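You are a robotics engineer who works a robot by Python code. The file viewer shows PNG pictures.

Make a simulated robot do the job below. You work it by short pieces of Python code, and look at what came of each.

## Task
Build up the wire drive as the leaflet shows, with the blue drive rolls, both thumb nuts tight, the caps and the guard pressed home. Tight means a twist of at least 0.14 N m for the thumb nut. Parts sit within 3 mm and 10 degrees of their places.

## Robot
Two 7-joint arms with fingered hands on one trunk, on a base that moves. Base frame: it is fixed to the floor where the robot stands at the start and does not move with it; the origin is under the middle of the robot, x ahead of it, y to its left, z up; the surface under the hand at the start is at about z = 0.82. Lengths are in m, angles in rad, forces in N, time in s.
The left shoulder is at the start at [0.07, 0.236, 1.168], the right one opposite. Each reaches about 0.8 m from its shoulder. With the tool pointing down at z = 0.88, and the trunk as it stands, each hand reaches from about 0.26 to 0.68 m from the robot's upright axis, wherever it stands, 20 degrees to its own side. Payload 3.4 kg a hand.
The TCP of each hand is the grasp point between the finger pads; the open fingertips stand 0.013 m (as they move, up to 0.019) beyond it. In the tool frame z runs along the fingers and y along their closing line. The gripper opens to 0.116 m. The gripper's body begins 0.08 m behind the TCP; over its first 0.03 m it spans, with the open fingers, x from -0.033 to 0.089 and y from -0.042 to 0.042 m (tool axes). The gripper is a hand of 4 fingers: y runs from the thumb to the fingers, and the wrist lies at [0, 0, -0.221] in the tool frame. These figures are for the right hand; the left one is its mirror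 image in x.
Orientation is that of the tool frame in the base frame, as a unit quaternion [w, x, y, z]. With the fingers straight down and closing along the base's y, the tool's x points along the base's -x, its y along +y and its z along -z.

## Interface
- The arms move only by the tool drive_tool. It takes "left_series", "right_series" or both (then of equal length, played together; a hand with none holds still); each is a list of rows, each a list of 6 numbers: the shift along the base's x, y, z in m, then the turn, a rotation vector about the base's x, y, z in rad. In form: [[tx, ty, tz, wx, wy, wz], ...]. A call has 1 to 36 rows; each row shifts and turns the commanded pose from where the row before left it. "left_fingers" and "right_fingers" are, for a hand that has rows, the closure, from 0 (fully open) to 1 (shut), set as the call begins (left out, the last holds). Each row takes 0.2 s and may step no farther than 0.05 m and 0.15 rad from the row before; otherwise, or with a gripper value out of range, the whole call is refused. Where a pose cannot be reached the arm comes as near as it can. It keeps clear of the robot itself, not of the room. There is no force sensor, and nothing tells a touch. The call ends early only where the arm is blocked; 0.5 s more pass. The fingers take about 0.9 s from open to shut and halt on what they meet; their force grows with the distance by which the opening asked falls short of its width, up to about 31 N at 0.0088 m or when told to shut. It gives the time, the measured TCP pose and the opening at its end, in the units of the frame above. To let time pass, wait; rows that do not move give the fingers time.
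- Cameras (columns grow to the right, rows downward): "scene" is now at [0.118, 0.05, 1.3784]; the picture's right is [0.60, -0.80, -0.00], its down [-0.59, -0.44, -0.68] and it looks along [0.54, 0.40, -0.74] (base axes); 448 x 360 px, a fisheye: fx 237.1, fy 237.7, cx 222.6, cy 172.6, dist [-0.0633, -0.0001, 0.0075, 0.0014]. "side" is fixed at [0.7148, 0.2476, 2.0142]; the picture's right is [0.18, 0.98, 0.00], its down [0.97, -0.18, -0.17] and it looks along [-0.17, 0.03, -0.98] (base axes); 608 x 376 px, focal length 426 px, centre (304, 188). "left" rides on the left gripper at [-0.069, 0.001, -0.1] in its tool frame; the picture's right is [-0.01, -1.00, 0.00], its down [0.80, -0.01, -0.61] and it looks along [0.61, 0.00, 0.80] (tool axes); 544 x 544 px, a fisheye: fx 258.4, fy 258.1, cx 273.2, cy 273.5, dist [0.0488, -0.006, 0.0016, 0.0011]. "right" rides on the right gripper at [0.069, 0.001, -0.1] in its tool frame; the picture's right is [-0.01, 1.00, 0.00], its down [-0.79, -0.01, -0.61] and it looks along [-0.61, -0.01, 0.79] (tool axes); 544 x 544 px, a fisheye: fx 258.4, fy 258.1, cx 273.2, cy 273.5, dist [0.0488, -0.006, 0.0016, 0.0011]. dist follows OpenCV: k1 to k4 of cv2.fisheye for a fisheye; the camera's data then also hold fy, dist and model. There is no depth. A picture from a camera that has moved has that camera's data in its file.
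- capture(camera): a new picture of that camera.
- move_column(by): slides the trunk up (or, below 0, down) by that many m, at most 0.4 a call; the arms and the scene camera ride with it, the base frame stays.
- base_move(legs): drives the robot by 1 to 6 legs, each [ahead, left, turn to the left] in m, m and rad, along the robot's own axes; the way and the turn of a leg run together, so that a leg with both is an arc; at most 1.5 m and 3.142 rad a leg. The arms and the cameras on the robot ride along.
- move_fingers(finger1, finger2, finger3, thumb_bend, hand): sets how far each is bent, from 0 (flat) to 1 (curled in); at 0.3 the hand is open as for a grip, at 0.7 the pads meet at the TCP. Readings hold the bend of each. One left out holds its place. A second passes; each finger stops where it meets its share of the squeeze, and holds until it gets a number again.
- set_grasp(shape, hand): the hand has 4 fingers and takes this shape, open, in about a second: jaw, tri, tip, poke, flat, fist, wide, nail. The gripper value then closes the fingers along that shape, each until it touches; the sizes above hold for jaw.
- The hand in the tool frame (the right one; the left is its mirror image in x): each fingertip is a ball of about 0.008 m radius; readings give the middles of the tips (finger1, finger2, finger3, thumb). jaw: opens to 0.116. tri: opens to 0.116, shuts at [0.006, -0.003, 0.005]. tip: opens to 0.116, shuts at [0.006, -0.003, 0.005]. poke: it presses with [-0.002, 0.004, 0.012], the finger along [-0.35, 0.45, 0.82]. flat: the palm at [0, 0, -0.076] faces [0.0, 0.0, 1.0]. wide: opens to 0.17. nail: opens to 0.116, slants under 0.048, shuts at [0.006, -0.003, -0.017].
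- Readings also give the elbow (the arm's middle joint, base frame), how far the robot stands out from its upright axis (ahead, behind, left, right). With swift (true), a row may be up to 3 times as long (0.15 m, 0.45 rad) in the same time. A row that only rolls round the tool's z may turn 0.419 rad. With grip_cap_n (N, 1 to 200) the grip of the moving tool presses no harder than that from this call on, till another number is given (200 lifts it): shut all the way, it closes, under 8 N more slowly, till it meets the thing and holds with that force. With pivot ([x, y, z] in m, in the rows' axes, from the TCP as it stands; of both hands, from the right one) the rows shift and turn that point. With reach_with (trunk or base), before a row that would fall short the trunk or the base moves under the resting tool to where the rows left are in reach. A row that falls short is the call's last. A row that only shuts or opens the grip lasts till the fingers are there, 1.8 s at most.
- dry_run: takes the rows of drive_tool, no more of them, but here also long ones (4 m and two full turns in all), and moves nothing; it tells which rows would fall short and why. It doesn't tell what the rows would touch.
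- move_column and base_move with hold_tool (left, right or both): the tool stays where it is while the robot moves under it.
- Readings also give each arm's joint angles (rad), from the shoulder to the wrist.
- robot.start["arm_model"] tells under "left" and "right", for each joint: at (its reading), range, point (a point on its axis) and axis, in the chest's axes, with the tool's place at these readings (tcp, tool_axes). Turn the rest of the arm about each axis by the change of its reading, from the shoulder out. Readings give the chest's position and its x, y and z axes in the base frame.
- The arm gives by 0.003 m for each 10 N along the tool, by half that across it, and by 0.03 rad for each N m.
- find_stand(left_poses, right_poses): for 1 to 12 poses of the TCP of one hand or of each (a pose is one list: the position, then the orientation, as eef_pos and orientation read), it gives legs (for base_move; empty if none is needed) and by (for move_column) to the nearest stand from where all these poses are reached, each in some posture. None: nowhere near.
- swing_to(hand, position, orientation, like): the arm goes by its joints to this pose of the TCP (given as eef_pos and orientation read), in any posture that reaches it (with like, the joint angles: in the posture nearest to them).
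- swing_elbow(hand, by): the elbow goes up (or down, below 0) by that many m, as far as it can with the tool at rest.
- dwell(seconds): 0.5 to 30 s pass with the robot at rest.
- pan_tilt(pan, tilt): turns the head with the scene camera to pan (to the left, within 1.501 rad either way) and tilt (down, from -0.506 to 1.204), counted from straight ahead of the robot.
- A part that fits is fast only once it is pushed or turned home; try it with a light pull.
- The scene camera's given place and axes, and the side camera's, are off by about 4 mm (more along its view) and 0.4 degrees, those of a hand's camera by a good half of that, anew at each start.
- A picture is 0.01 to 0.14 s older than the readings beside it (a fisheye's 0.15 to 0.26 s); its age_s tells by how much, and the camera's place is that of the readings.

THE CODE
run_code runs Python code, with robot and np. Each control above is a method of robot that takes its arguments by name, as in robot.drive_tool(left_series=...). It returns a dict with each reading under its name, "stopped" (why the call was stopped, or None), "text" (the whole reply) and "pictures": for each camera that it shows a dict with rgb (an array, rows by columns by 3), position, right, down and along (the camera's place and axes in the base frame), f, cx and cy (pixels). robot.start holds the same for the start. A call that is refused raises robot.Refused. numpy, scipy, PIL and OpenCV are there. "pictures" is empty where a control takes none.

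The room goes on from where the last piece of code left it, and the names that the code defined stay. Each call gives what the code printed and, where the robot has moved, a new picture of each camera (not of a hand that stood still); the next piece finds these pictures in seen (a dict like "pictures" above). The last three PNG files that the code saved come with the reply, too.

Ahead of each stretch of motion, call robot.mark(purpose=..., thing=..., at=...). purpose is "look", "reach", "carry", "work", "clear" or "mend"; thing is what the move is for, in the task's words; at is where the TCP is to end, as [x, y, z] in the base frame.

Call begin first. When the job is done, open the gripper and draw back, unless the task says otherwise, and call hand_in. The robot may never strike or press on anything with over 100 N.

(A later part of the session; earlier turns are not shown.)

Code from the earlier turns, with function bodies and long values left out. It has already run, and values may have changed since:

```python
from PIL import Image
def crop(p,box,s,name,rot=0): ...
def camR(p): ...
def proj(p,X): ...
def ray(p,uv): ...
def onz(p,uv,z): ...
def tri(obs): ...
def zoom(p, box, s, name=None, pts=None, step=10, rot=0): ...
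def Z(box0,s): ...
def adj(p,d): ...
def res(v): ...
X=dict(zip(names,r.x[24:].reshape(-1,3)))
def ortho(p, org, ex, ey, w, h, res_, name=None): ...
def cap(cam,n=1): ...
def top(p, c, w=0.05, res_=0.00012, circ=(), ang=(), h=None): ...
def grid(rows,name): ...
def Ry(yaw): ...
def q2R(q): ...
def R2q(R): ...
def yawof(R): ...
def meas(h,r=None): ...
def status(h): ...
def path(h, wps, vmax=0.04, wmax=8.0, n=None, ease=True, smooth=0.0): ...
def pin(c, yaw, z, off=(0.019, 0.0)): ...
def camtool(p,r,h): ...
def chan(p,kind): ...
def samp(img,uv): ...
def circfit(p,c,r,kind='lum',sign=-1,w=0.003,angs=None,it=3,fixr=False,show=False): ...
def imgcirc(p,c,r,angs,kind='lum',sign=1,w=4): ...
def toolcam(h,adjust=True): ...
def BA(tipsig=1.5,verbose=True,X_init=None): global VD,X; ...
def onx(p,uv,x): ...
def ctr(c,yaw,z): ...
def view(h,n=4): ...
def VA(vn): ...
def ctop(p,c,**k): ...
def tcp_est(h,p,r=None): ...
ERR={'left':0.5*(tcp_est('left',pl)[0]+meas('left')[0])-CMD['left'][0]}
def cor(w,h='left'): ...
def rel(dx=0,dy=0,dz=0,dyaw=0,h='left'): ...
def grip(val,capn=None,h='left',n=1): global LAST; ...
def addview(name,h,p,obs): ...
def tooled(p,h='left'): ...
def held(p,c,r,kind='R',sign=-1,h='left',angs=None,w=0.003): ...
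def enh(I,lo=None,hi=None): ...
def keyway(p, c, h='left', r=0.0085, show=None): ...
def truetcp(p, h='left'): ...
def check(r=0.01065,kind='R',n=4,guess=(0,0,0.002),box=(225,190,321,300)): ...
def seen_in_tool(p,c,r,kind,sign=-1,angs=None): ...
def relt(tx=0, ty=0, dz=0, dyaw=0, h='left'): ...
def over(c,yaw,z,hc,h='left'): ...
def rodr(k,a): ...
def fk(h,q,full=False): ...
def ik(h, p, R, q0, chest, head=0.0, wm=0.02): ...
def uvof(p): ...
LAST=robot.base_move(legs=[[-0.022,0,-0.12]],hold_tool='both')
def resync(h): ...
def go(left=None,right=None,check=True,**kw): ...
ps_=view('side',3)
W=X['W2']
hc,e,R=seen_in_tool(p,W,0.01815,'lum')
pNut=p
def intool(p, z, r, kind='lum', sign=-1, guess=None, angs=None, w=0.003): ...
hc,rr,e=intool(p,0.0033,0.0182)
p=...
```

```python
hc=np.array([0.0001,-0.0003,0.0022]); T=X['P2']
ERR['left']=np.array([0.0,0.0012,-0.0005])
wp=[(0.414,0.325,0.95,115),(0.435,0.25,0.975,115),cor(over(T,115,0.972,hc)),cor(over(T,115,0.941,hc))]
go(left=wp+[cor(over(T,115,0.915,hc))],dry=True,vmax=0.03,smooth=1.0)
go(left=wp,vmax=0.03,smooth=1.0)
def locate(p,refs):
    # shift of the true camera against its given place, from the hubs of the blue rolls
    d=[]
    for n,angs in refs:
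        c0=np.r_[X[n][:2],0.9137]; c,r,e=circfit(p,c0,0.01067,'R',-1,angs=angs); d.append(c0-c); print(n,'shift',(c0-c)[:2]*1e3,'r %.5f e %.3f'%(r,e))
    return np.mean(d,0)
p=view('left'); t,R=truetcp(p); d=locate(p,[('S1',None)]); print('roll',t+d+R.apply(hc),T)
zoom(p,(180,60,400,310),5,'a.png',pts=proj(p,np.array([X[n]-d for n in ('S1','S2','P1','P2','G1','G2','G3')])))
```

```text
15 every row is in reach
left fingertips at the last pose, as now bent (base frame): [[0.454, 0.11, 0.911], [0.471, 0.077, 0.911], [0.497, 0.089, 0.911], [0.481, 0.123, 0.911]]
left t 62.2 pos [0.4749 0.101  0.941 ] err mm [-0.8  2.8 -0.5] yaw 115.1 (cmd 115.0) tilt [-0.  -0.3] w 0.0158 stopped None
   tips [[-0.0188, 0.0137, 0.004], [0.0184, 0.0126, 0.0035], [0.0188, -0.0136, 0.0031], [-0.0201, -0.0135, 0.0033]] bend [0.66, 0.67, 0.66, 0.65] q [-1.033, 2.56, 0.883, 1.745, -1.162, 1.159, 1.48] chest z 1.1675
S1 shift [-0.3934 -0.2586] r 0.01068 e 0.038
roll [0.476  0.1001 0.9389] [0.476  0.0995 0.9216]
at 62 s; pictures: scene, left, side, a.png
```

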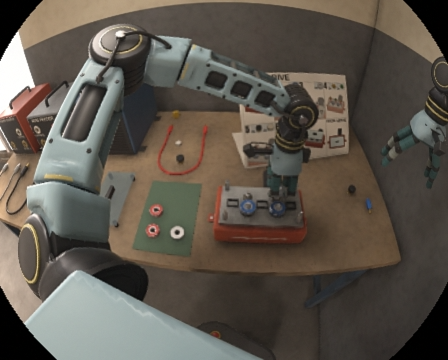

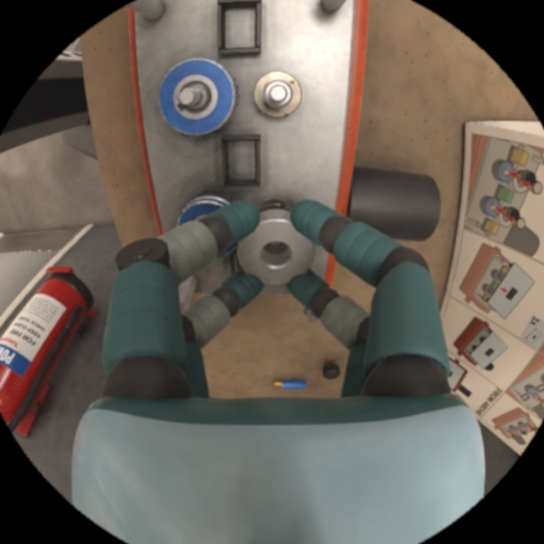

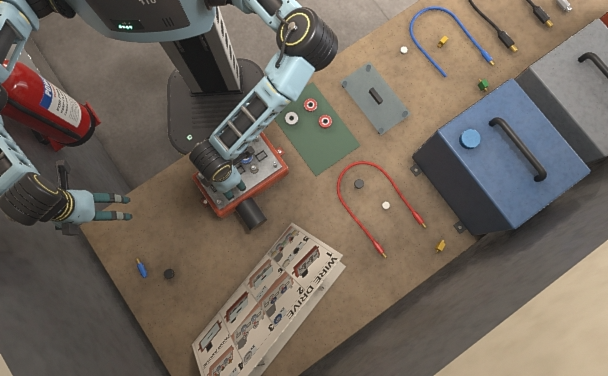

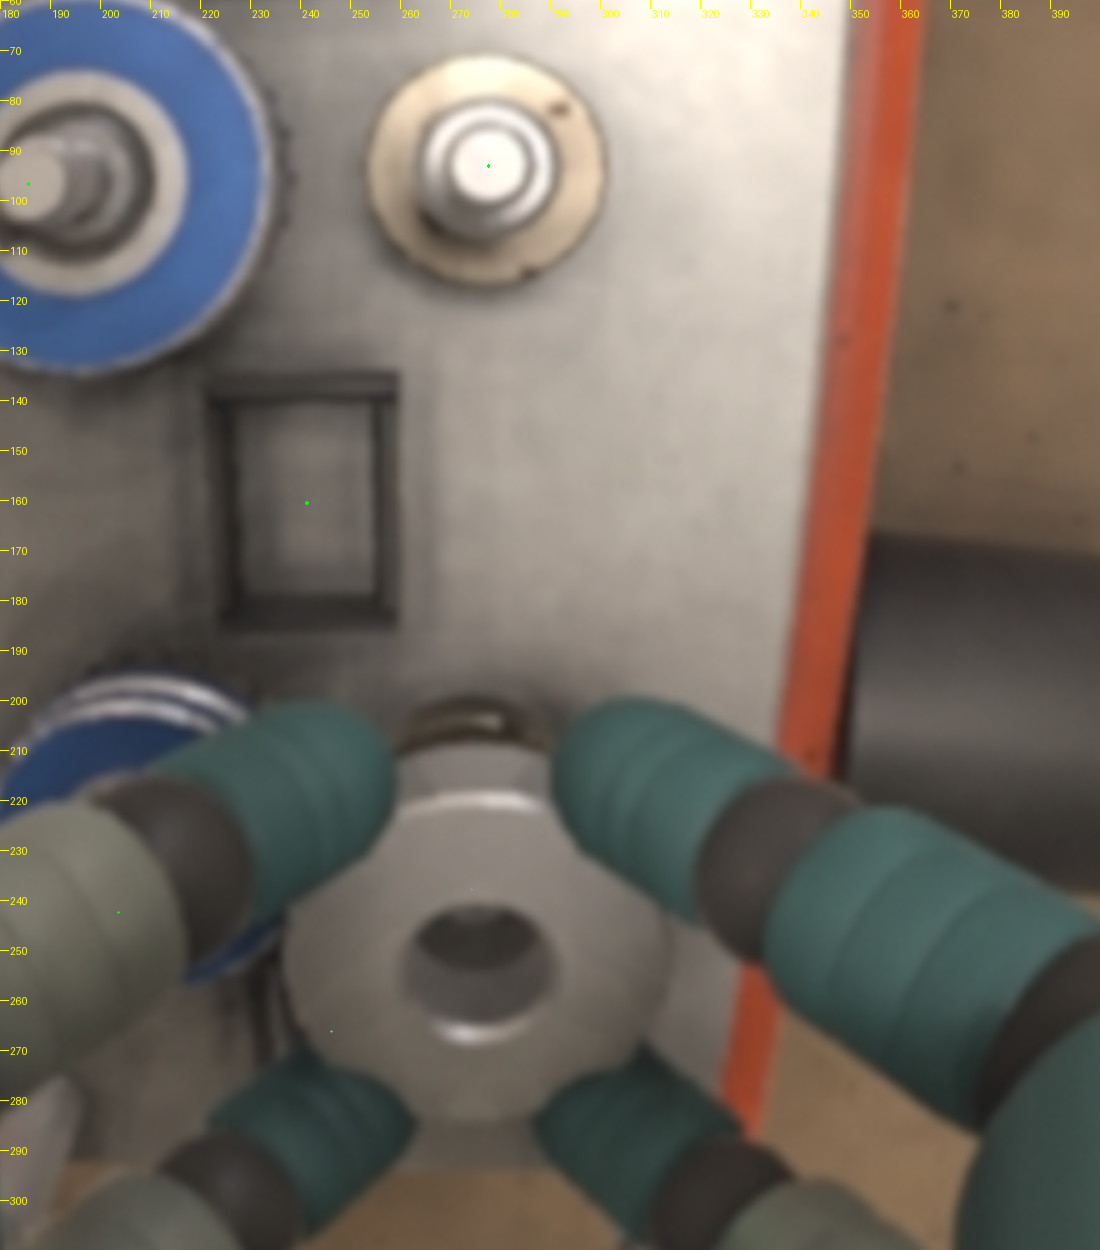

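```python
go(left=[rel(-0.0004,-0.0008,-0.003),rel(-0.0004,-0.0008,-0.0112)],vmax=0.005)
p=view('left'); t,R=truetcp(p); d=locate(p,[('S1',None)]); hc,rr,e=intool(p,0.0022,0.0074,'lum',1,w=0.002); print(hc,rr,'roll',t+d+R.apply(hc),T)
zoom(p,(225,190,321,300),9,'a.png',step=5,pts=proj(p,X['P2']-d))
```

```text
left t 63.6 pos [0.4764 0.0991 0.9295] err mm [ 1.1  1.7 -0.8] yaw 115.1 (cmd 115.0) tilt [-0.1 -0.2] w 0.0158 stopped None
   tips [[-0.0188, 0.0137, 0.004], [0.0184, 0.0126, 0.0035], [0.0188, -0.0136, 0.0031], [-0.0201, -0.0135, 0.0033]] bend [0.66, 0.67, 0.66, 0.65] q [-1.068, 2.562, 0.892, 1.74, -1.19, 1.147, 1.491] chest z 1.1661
S1 shift [ 0.2109 -0.9746] r 0.01062 e 0.037
[-0.0008 -0.0007  0.0022] 0.006961142349292478 roll [0.4763 0.1006 0.927 ] [0.476  0.0995 0.9216]
at 64 s; pictures: scene, left, side, a.png
```

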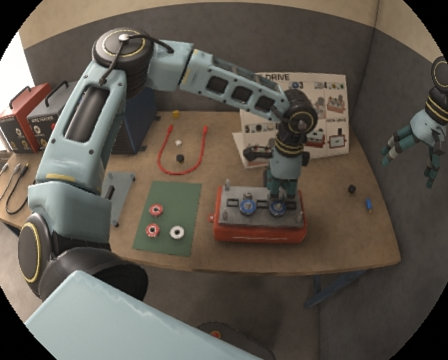

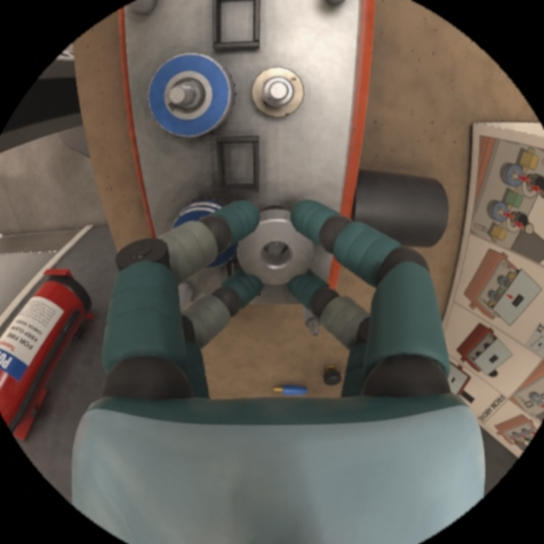

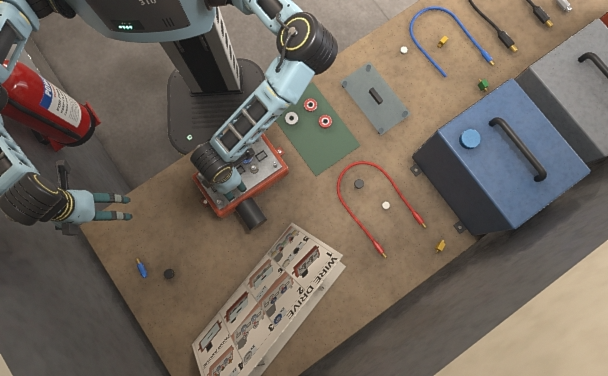

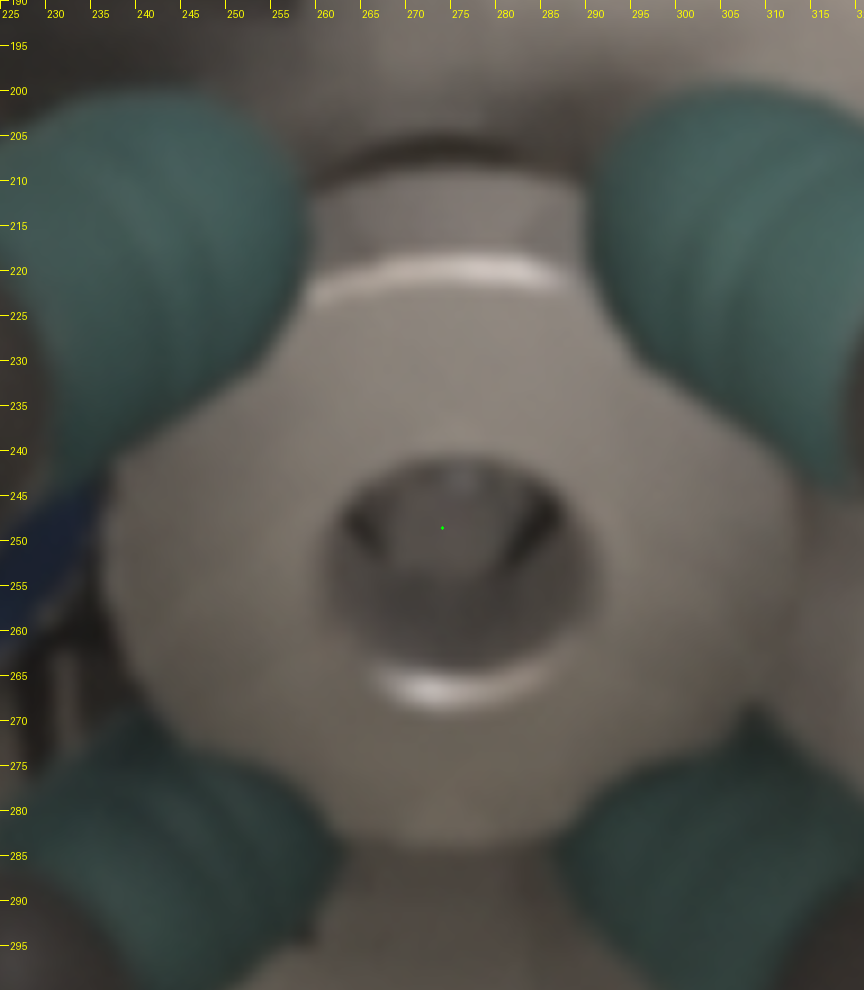

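```python
go(left=[relt(0.0002,0.0002,-0.003),relt(0.0002,0.0002,-0.013)],vmax=0.003)
p=view('left'); t,R=truetcp(p); d=locate(p,[('S1',None)]); print('roll',t+d+R.apply([0,-0.0007,0.0022]),T)
zoom(p,(205,180,341,310),7,'a.png',step=5,pts=proj(p,X['P2']-d))
```

```text
left t 65.2 pos [0.475  0.098  0.9173] err mm [-0.2  0.8  0. ] yaw 115.1 (cmd 115.0) tilt [ 0.  -0.2] w 0.0159 stopped None
   tips [[-0.0188, 0.0137, 0.004], [0.0184, 0.0126, 0.0035], [0.0188, -0.0136, 0.0031], [-0.0201, -0.0135, 0.0033]] bend [0.66, 0.67, 0.66, 0.65] q [-1.101, 2.56, 0.897, 1.742, -1.22, 1.133, 1.504] chest z 1.1656
S1 shift [-0.5632 -0.6229] r 0.01061 e 0.034
roll [0.4764 0.099  0.9145] [0.476  0.0995 0.9216]
at 65 s; pictures: scene, left, side, a.png
```

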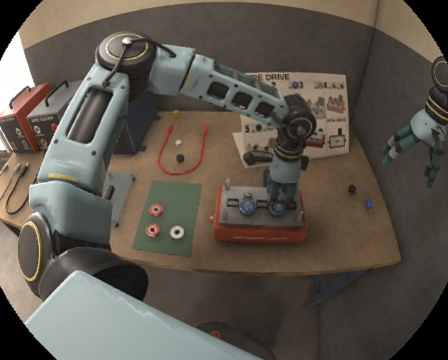

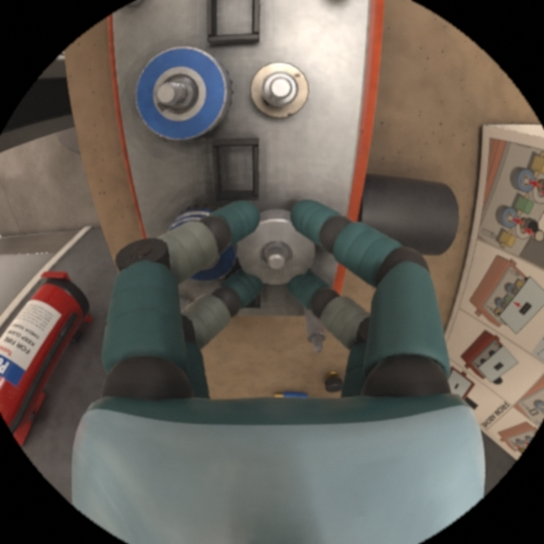

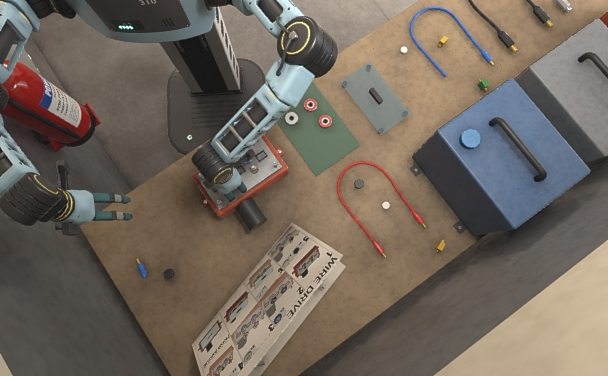

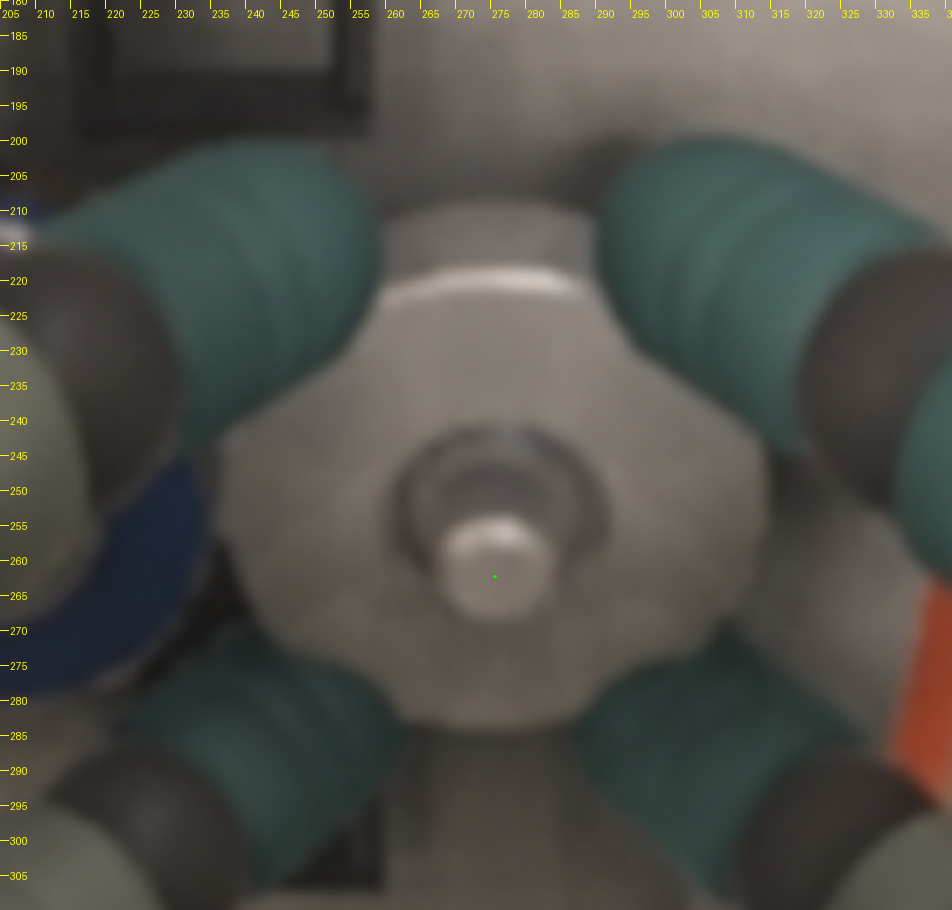

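```python
robot.mark(purpose='clear',thing='white pressure roll',at=[0.474,0.105,0.96])
grip(0.81)
go(left=[rel(0,0,0.02),rel(-0.003,0.006,0.046)],vmax=0.015)
p=view('left',4); d=locate(p,[('S1',None)])
zoom(p,(160,60,380,290),5.5,'a.png',pts=proj(p,np.array([X[n]-d for n in ('S1','S2','P1','P2','G1','G2','G3')])))
print(circfit(p,np.r_[X['P2'][:2],0.9137]-d,0.0183,'lum',0,w=0.002,angs=np.r_[np.arange(60,170,3),np.arange(260,330,3)]),X['P2']-d)
W=X['W1']
wp=[(0.44,0.17,0.972,115),(0.36,0.285,0.95,115),cor((W[0]+0.006,W[1]+0.002,0.89,115)),cor((W[0],W[1],0.858,115))]
go(left=wp+[cor((W[0],W[1],0.837,115))],dry=True,vmax=0.035,smooth=1.0)
```

```text
left t 66.5 pos [0.4767 0.0983 0.9179] err mm [1.5 1.1 0.6] yaw 114.9 (cmd 115.0) tilt [-0.1 -0.2] w 0.0211 stopped None
   tips [[-0.0189, 0.0168, 0.0046], [0.0181, 0.0192, 0.004], [0.0196, -0.0183, 0.0047], [-0.0178, -0.0192, 0.0052]] bend [0.64, 0.63, 0.62, 0.63] q [-1.103, 2.562, 0.897, 1.737, -1.22, 1.133, 1.501] chest z 1.1661
left t 68.2 pos [0.4711 0.1047 0.9637] err mm [-1.1  1.5  0.4] yaw 115.1 (cmd 115.0) tilt [-0.  -0.3] w 0.0204 stopped None
   tips [[-0.0197, 0.0199, 0.0056], [0.0195, 0.0188, 0.005], [0.0196, -0.0183, 0.0047], [-0.0178, -0.0192, 0.0052]] bend [0.62, 0.62, 0.63, 0.63] q [-1.023, 2.51, 0.942, 1.765, -1.175, 1.23, 1.482] chest z 1.1672
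S1 shift [ 1.5191 -1.7446] r 0.01080 e 0.038
(array([0.4755, 0.1007, 0.9137]), np.float64(0.01881459373565686), np.float64(0.08009292599645348)) [0.4745 0.1012 0.9216]
12 every row is in reach
left fingertips at the last pose, as now bent (base frame): [[0.276, 0.3, 0.832], [0.292, 0.265, 0.832], [0.326, 0.281, 0.832], [0.311, 0.315, 0.832]]
at 68 s; pictures: scene, left, side, a.png
```

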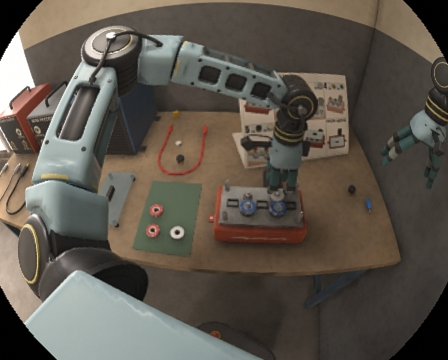

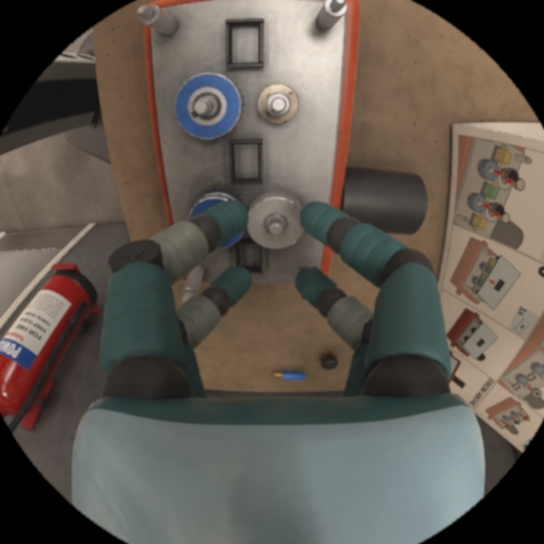

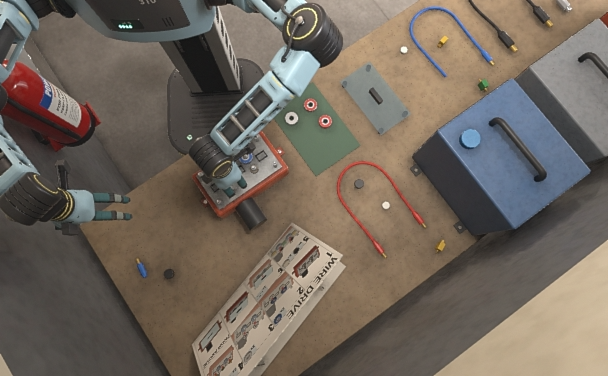

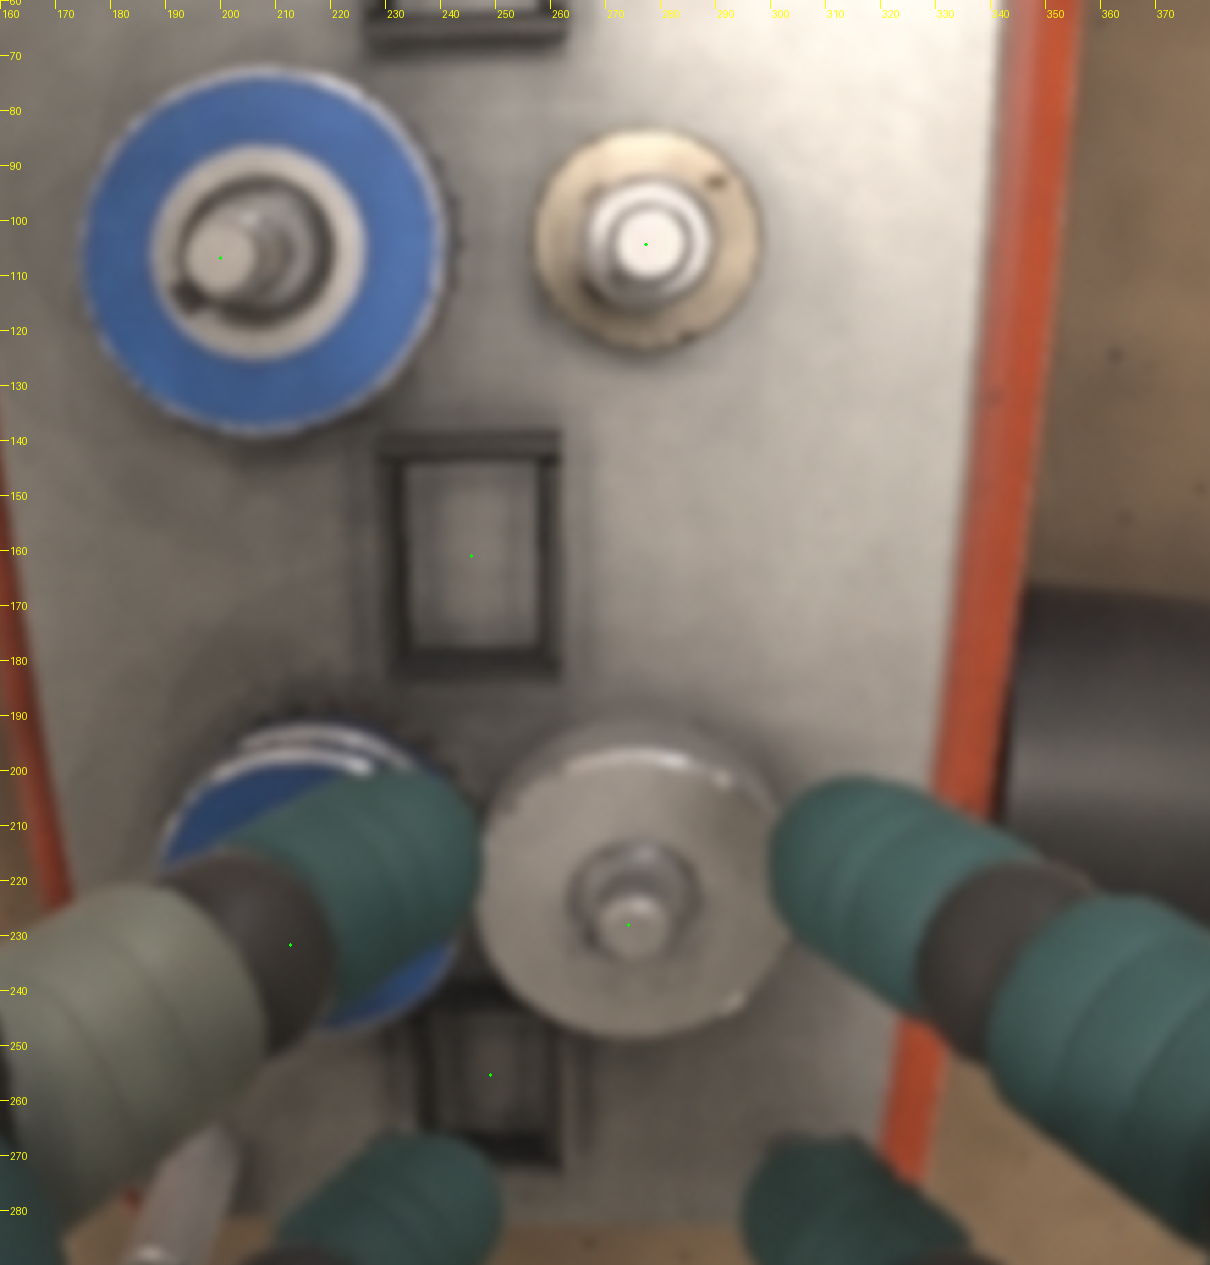

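```python
robot.mark(purpose='reach',thing='white pressure roll',at=[W[0],W[1],0.838])
go(left=wp,lf=0.72,vmax=0.035,smooth=1.0)
p=view('left'); t,R=truetcp(p); zt=0.5*(t[2]+LAST['left_eef_pos'][2])-0.8347
hc,rr,e=intool(p,zt,0.0183); print(hc,rr,e)
zoom(p,(170,150,380,345),5,'a.png')
```

```text
left t 71.0 pos [0.3014 0.2935 0.8567] err mm [ 0.2  4.1 -1.8] yaw 115.1 (cmd 115.0) tilt [-0.  -0.3] w 0.0305 stopped None
   tips [[-0.0193, 0.0242, 0.0044], [0.0191, 0.0237, 0.0046], [0.0185, -0.0235, 0.0045], [-0.0184, -0.0242, 0.0052]] bend [0.59, 0.59, 0.59, 0.6] q [-0.77, 1.215, 0.482, 2.461, -1.974, 1.571, 1.236] chest z 1.1669
[-0.0007  0.0014  0.0221] 0.018284131488419085 0.07781662935760388
at 71 s; pictures: scene, left, side, a.png
```

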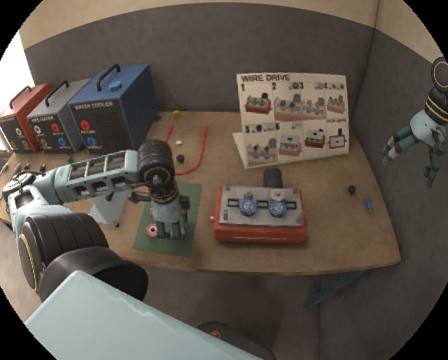

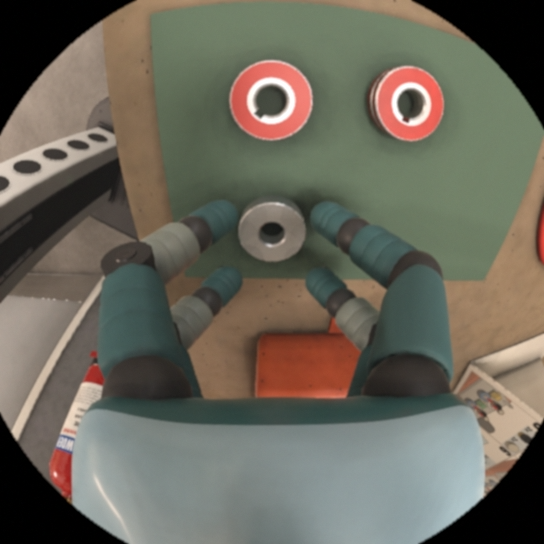

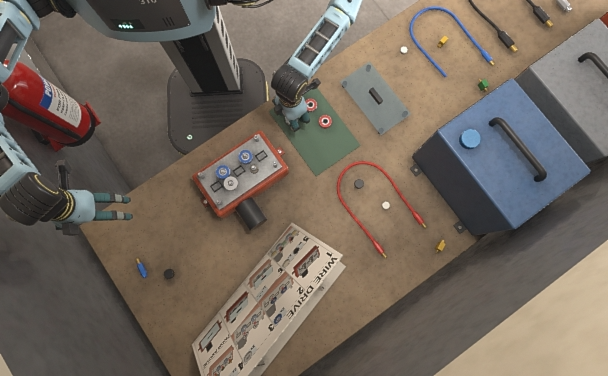

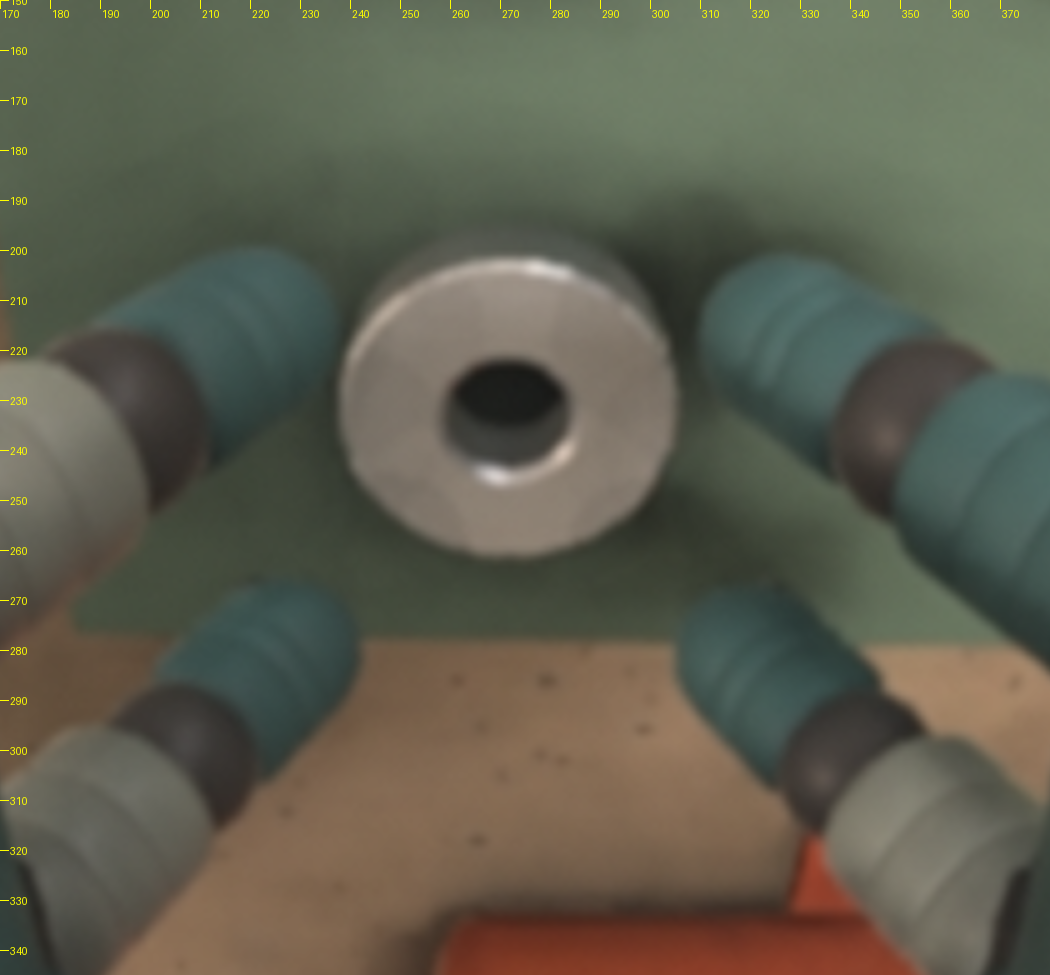

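```python
go(left=[relt(0,0.0012,-0.006),relt(0,0.0012,-0.0196)],vmax=0.008)
p=view('left'); hc,rr,e=intool(p,0.0028,0.0183); print(hc,rr,e)
if np.hypot(hc[0],hc[1])<0.003 and abs(rr-0.0183)<0.0007 and e<0.15:
    grip(1.0,8)
    robot.mark(purpose='carry',thing='white pressure roll',at=[0.446,0.1647,0.916])
    go(left=[rel(0,0,0.012),rel(0.008,0.003,0.04)],vmax=0.012)
    p=view('left'); print(intool(p,0.0022,0.0075,'lum',1,w=0.002)); zoom(p,(225,190,321,300),9,'a.png',step=5)
    hc=np.array([0.0001,-0.0003,0.0022]); T=X['P1']
    wp=[(0.35,0.29,0.95,115),(0.40,0.24,0.975,115),cor(over(T,115,0.972,hc)),cor(over(T,115,0.941,hc))]
    go(left=wp+[cor(over(T,115,0.915,hc))],dry=True,vmax=0.025,smooth=1.0)
```

```text
left t 72.8 pos [0.3004 0.2904 0.8375] err mm [ 0.3  1.5 -1.4] yaw 115.1 (cmd 115.0) tilt [ 0.  -0.2] w 0.0309 stopped None
   tips [[-0.0193, 0.0242, 0.0044], [0.0191, 0.0237, 0.0046], [0.0185, -0.0235, 0.0045], [-0.0184, -0.0242, 0.0052]] bend [0.59, 0.59, 0.59, 0.6] q [-0.775, 1.236, 0.407, 2.436, -2.025, 1.504, 1.244] chest z 1.1669
[ 0.0004 -0.      0.0028] 0.01856024749595988 0.08235084797083951
left t 74.0 pos [0.3002 0.2904 0.837 ] err mm [ 0.1  1.5 -1.9] yaw 115.1 (cmd 115.0) tilt [-0.  -0.3] w 0.0152 stopped None
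   tips [[-0.0185, 0.0137, 0.0048], [0.0187, 0.0152, 0.0036], [0.019, -0.0166, 0.0034], [-0.0192, -0.0138, 0.0045]] bend [0.66, 0.65, 0.65, 0.65] q [-0.775, 1.236, 0.407, 2.435, -2.025, 1.503, 1.244] chest z 1.1669
left t 75.6 pos [0.3093 0.2935 0.8773] err mm [ 1.2  1.6 -1.6] yaw 115.1 (cmd 115.0) tilt [ 0.  -0.2] w 0.0148 stopped None
   tips [[-0.0183, 0.0144, 0.0038], [0.0193, 0.0138, 0.0036], [0.0191, -0.0147, 0.0042], [-0.0192, -0.0138, 0.0045]] bend [0.66, 0.66, 0.65, 0.65] q [-0.723, 1.22, 0.529, 2.463, -1.908, 1.632, 1.229] chest z 1.1669
(array([-0.0003, -0.    ,  0.0022]), np.float64(0.006924175340588109), np.float64(0.08179144817492458))
15 every row is in reach
left fingertips at the last pose, as now bent (base frame): [[0.425, 0.176, 0.91], [0.441, 0.142, 0.91], [0.467, 0.154, 0.91], [0.45, 0.188, 0.91]]
at 76 s; pictures: scene, left, side, a.png
```

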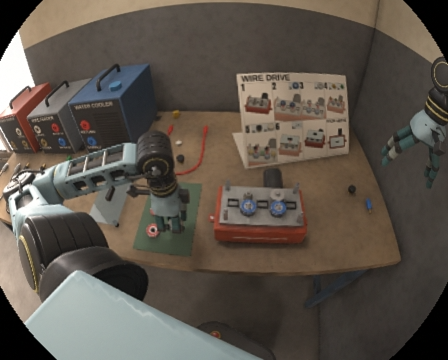

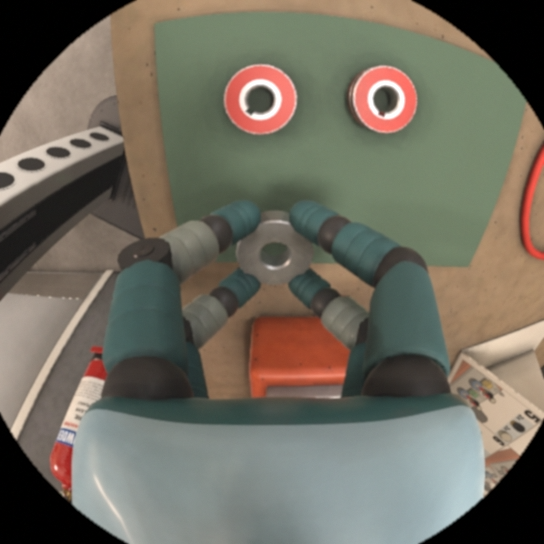

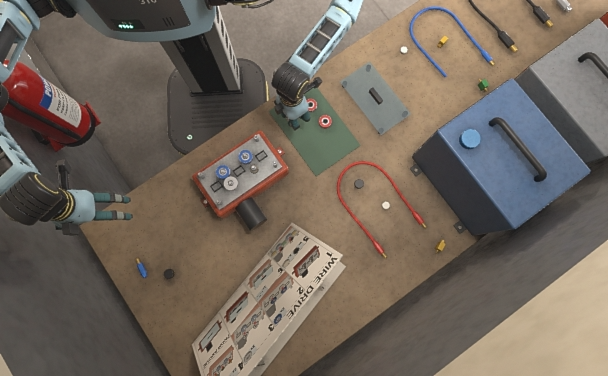

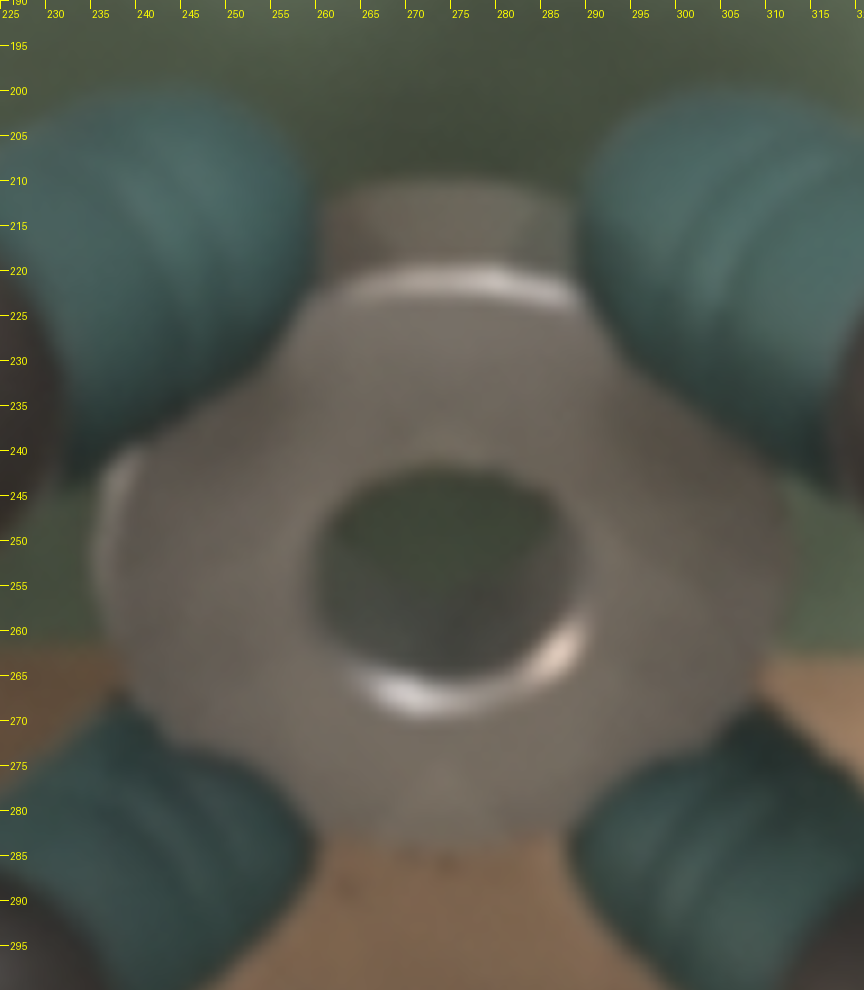

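```python
hc=np.array([0.0003,-0.0001,0.002])
wp=[(0.35,0.29,0.95,115),(0.40,0.24,0.975,115),cor(over(T,115,0.972,hc)),cor(over(T,115,0.941,hc))]
go(left=wp,vmax=0.025,smooth=1.0)
p=view('left'); t,R=truetcp(p); print('roll',t+R.apply(hc),T)
zoom(p,(150,0,400,330),4,'a.png',pts=proj(p,np.array([X[n] for n in ('S1','S2','P1','P2','G1','G2','G3','postFL','postBL')])))
```

```text
left t 79.1 pos [0.4454 0.1638 0.9407] err mm [-0.5  0.1 -0.8] yaw 115.1 (cmd 115.0) tilt [-0.1 -0.2] w 0.0134 stopped None
   tips [[-0.0183, 0.0144, 0.0038], [0.0193, 0.0138, 0.0036], [0.0191, -0.0147, 0.0042], [-0.0187, -0.0134, 0.0054]] bend [0.66, 0.66, 0.66, 0.66] q [-0.895, 2.339, 0.756, 1.951, -1.229, 1.154, 1.443] chest z 1.1659
roll [0.4462 0.1637 0.9385] [0.4461 0.1647 0.9215]
at 79 s; pictures: scene, left, side, a.png
```

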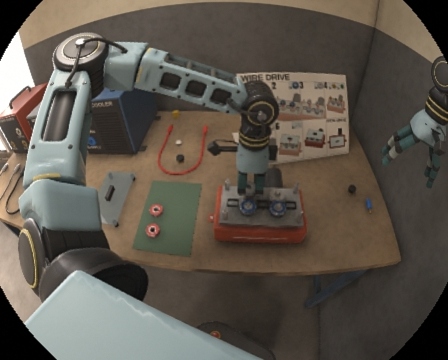

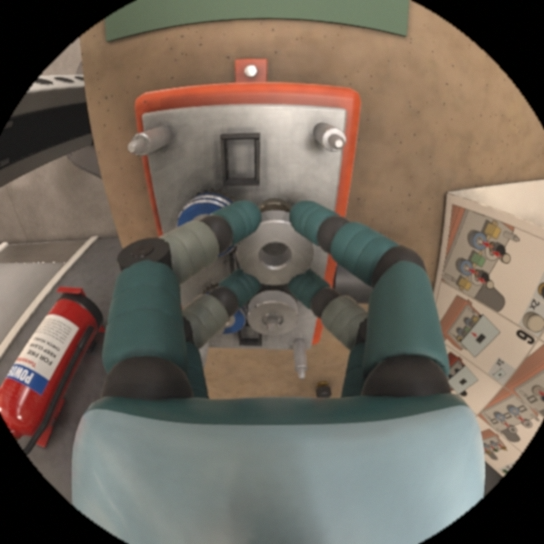

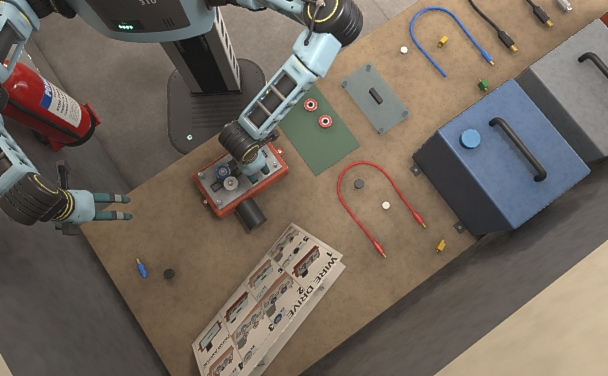

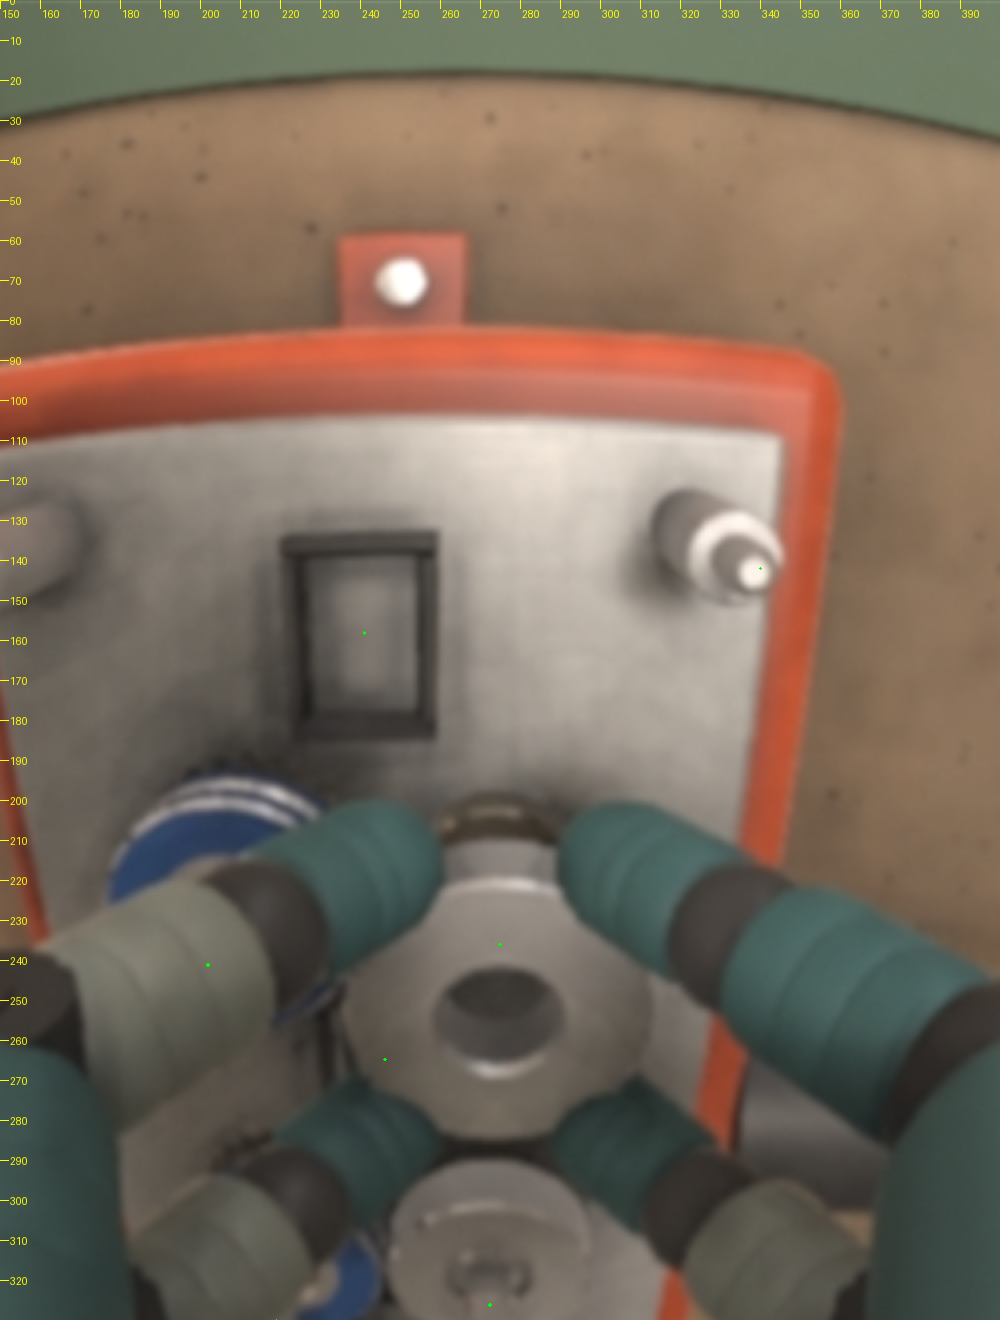

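```python
go(left=[rel(-0.0002,0.0003,-0.003),rel(-0.0002,0.0003,-0.011)],vmax=0.005)
p=view('left'); t,R=truetcp(p); print('roll',t+R.apply(hc),T)
Image.fromarray(enh(zoom(p,(225,190,321,300),9,step=5,pts=proj(p,X['P1'])))).save('a.png')
```

```text
left t 80.8 pos [0.4439 0.1655 0.9284] err mm [-1.8  1.5 -2.1] yaw 115.1 (cmd 115.0) tilt [-0.1 -0.2] w 0.0135 stopped None
   tips [[-0.0183, 0.0144, 0.0038], [0.0193, 0.0138, 0.0036], [0.0191, -0.0147, 0.0042], [-0.0187, -0.0134, 0.0054]] bend [0.66, 0.66, 0.66, 0.66] q [-0.915, 2.344, 0.74, 1.953, -1.248, 1.124, 1.45] chest z 1.1659
roll [0.4463 0.1654 0.9274] [0.4461 0.1647 0.9215]
at 81 s; pictures: scene, left, side, a.png
```

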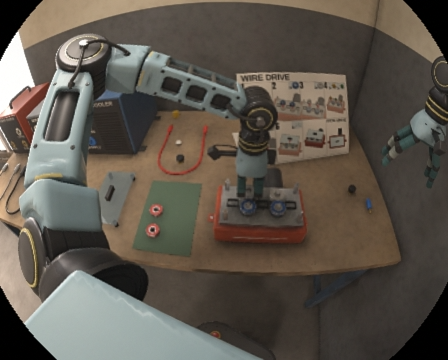

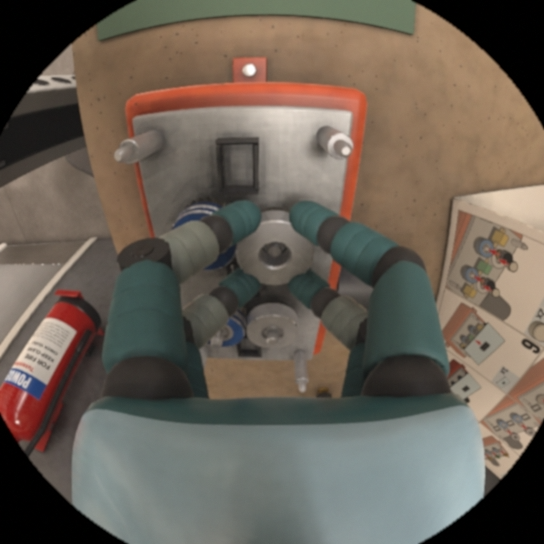

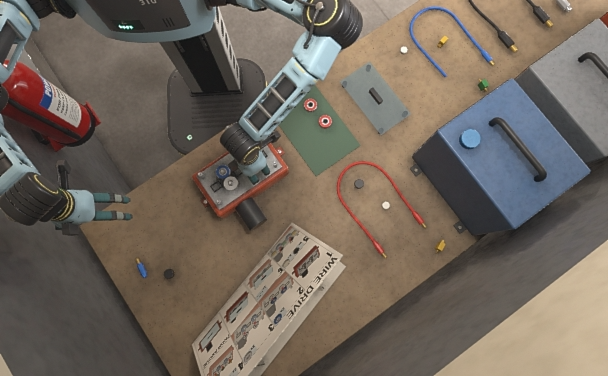

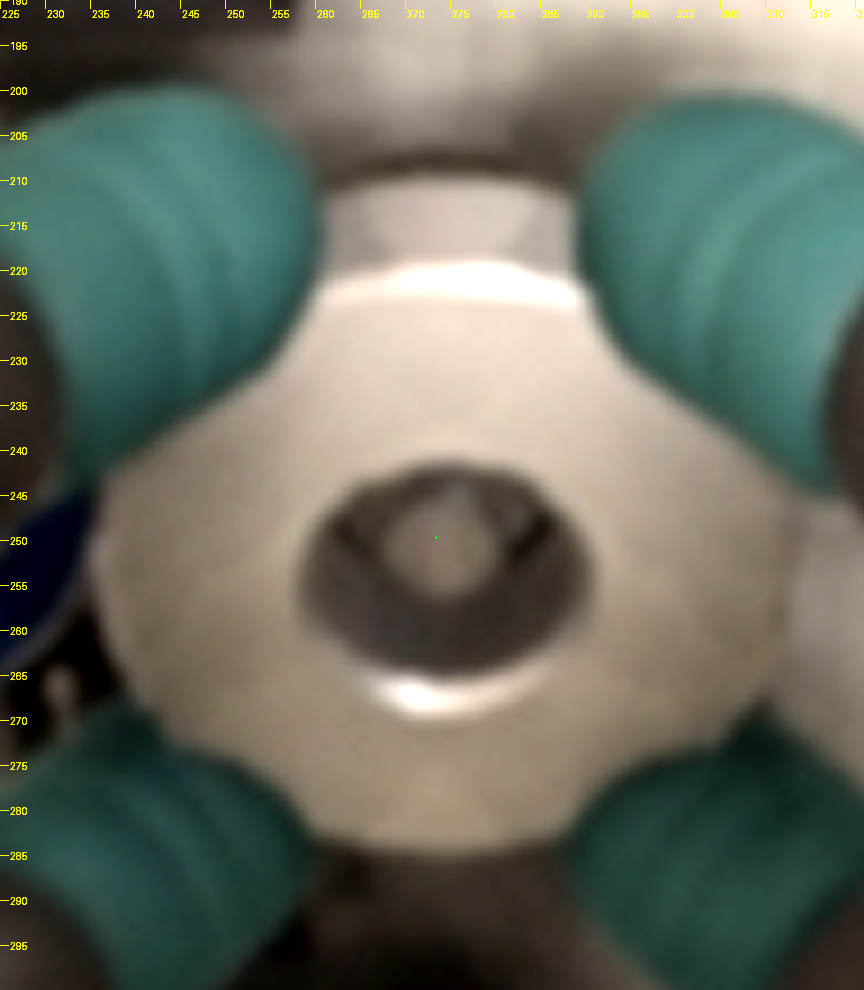

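```python
go(left=[relt(0.0007,0,-0.002),relt(0.0007,0,-0.0125)],vmax=0.003)
p=view('left'); t,R=truetcp(p); print('roll',t+R.apply(hc),T)
Image.fromarray(enh(zoom(p,(205,180,341,310),7,step=5,pts=proj(p,X['P1'])))).save('a.png')
```

```text
left t 82.9 pos [0.4459 0.1646 0.9171] err mm [-0.1  1.2 -0.9] yaw 115.1 (cmd 115.0) tilt [-0.  -0.3] w 0.0134 stopped None
   tips [[-0.0183, 0.0144, 0.0038], [0.0176, 0.0139, 0.0059], [0.0191, -0.0147, 0.0042], [-0.0187, -0.0134, 0.0054]] bend [0.66, 0.66, 0.66, 0.66] q [-0.941, 2.358, 0.728, 1.948, -1.264, 1.093, 1.457] chest z 1.1659
roll [0.4452 0.1647 0.9147] [0.4461 0.1647 0.9215]
at 83 s; pictures: scene, left, side, a.png
```

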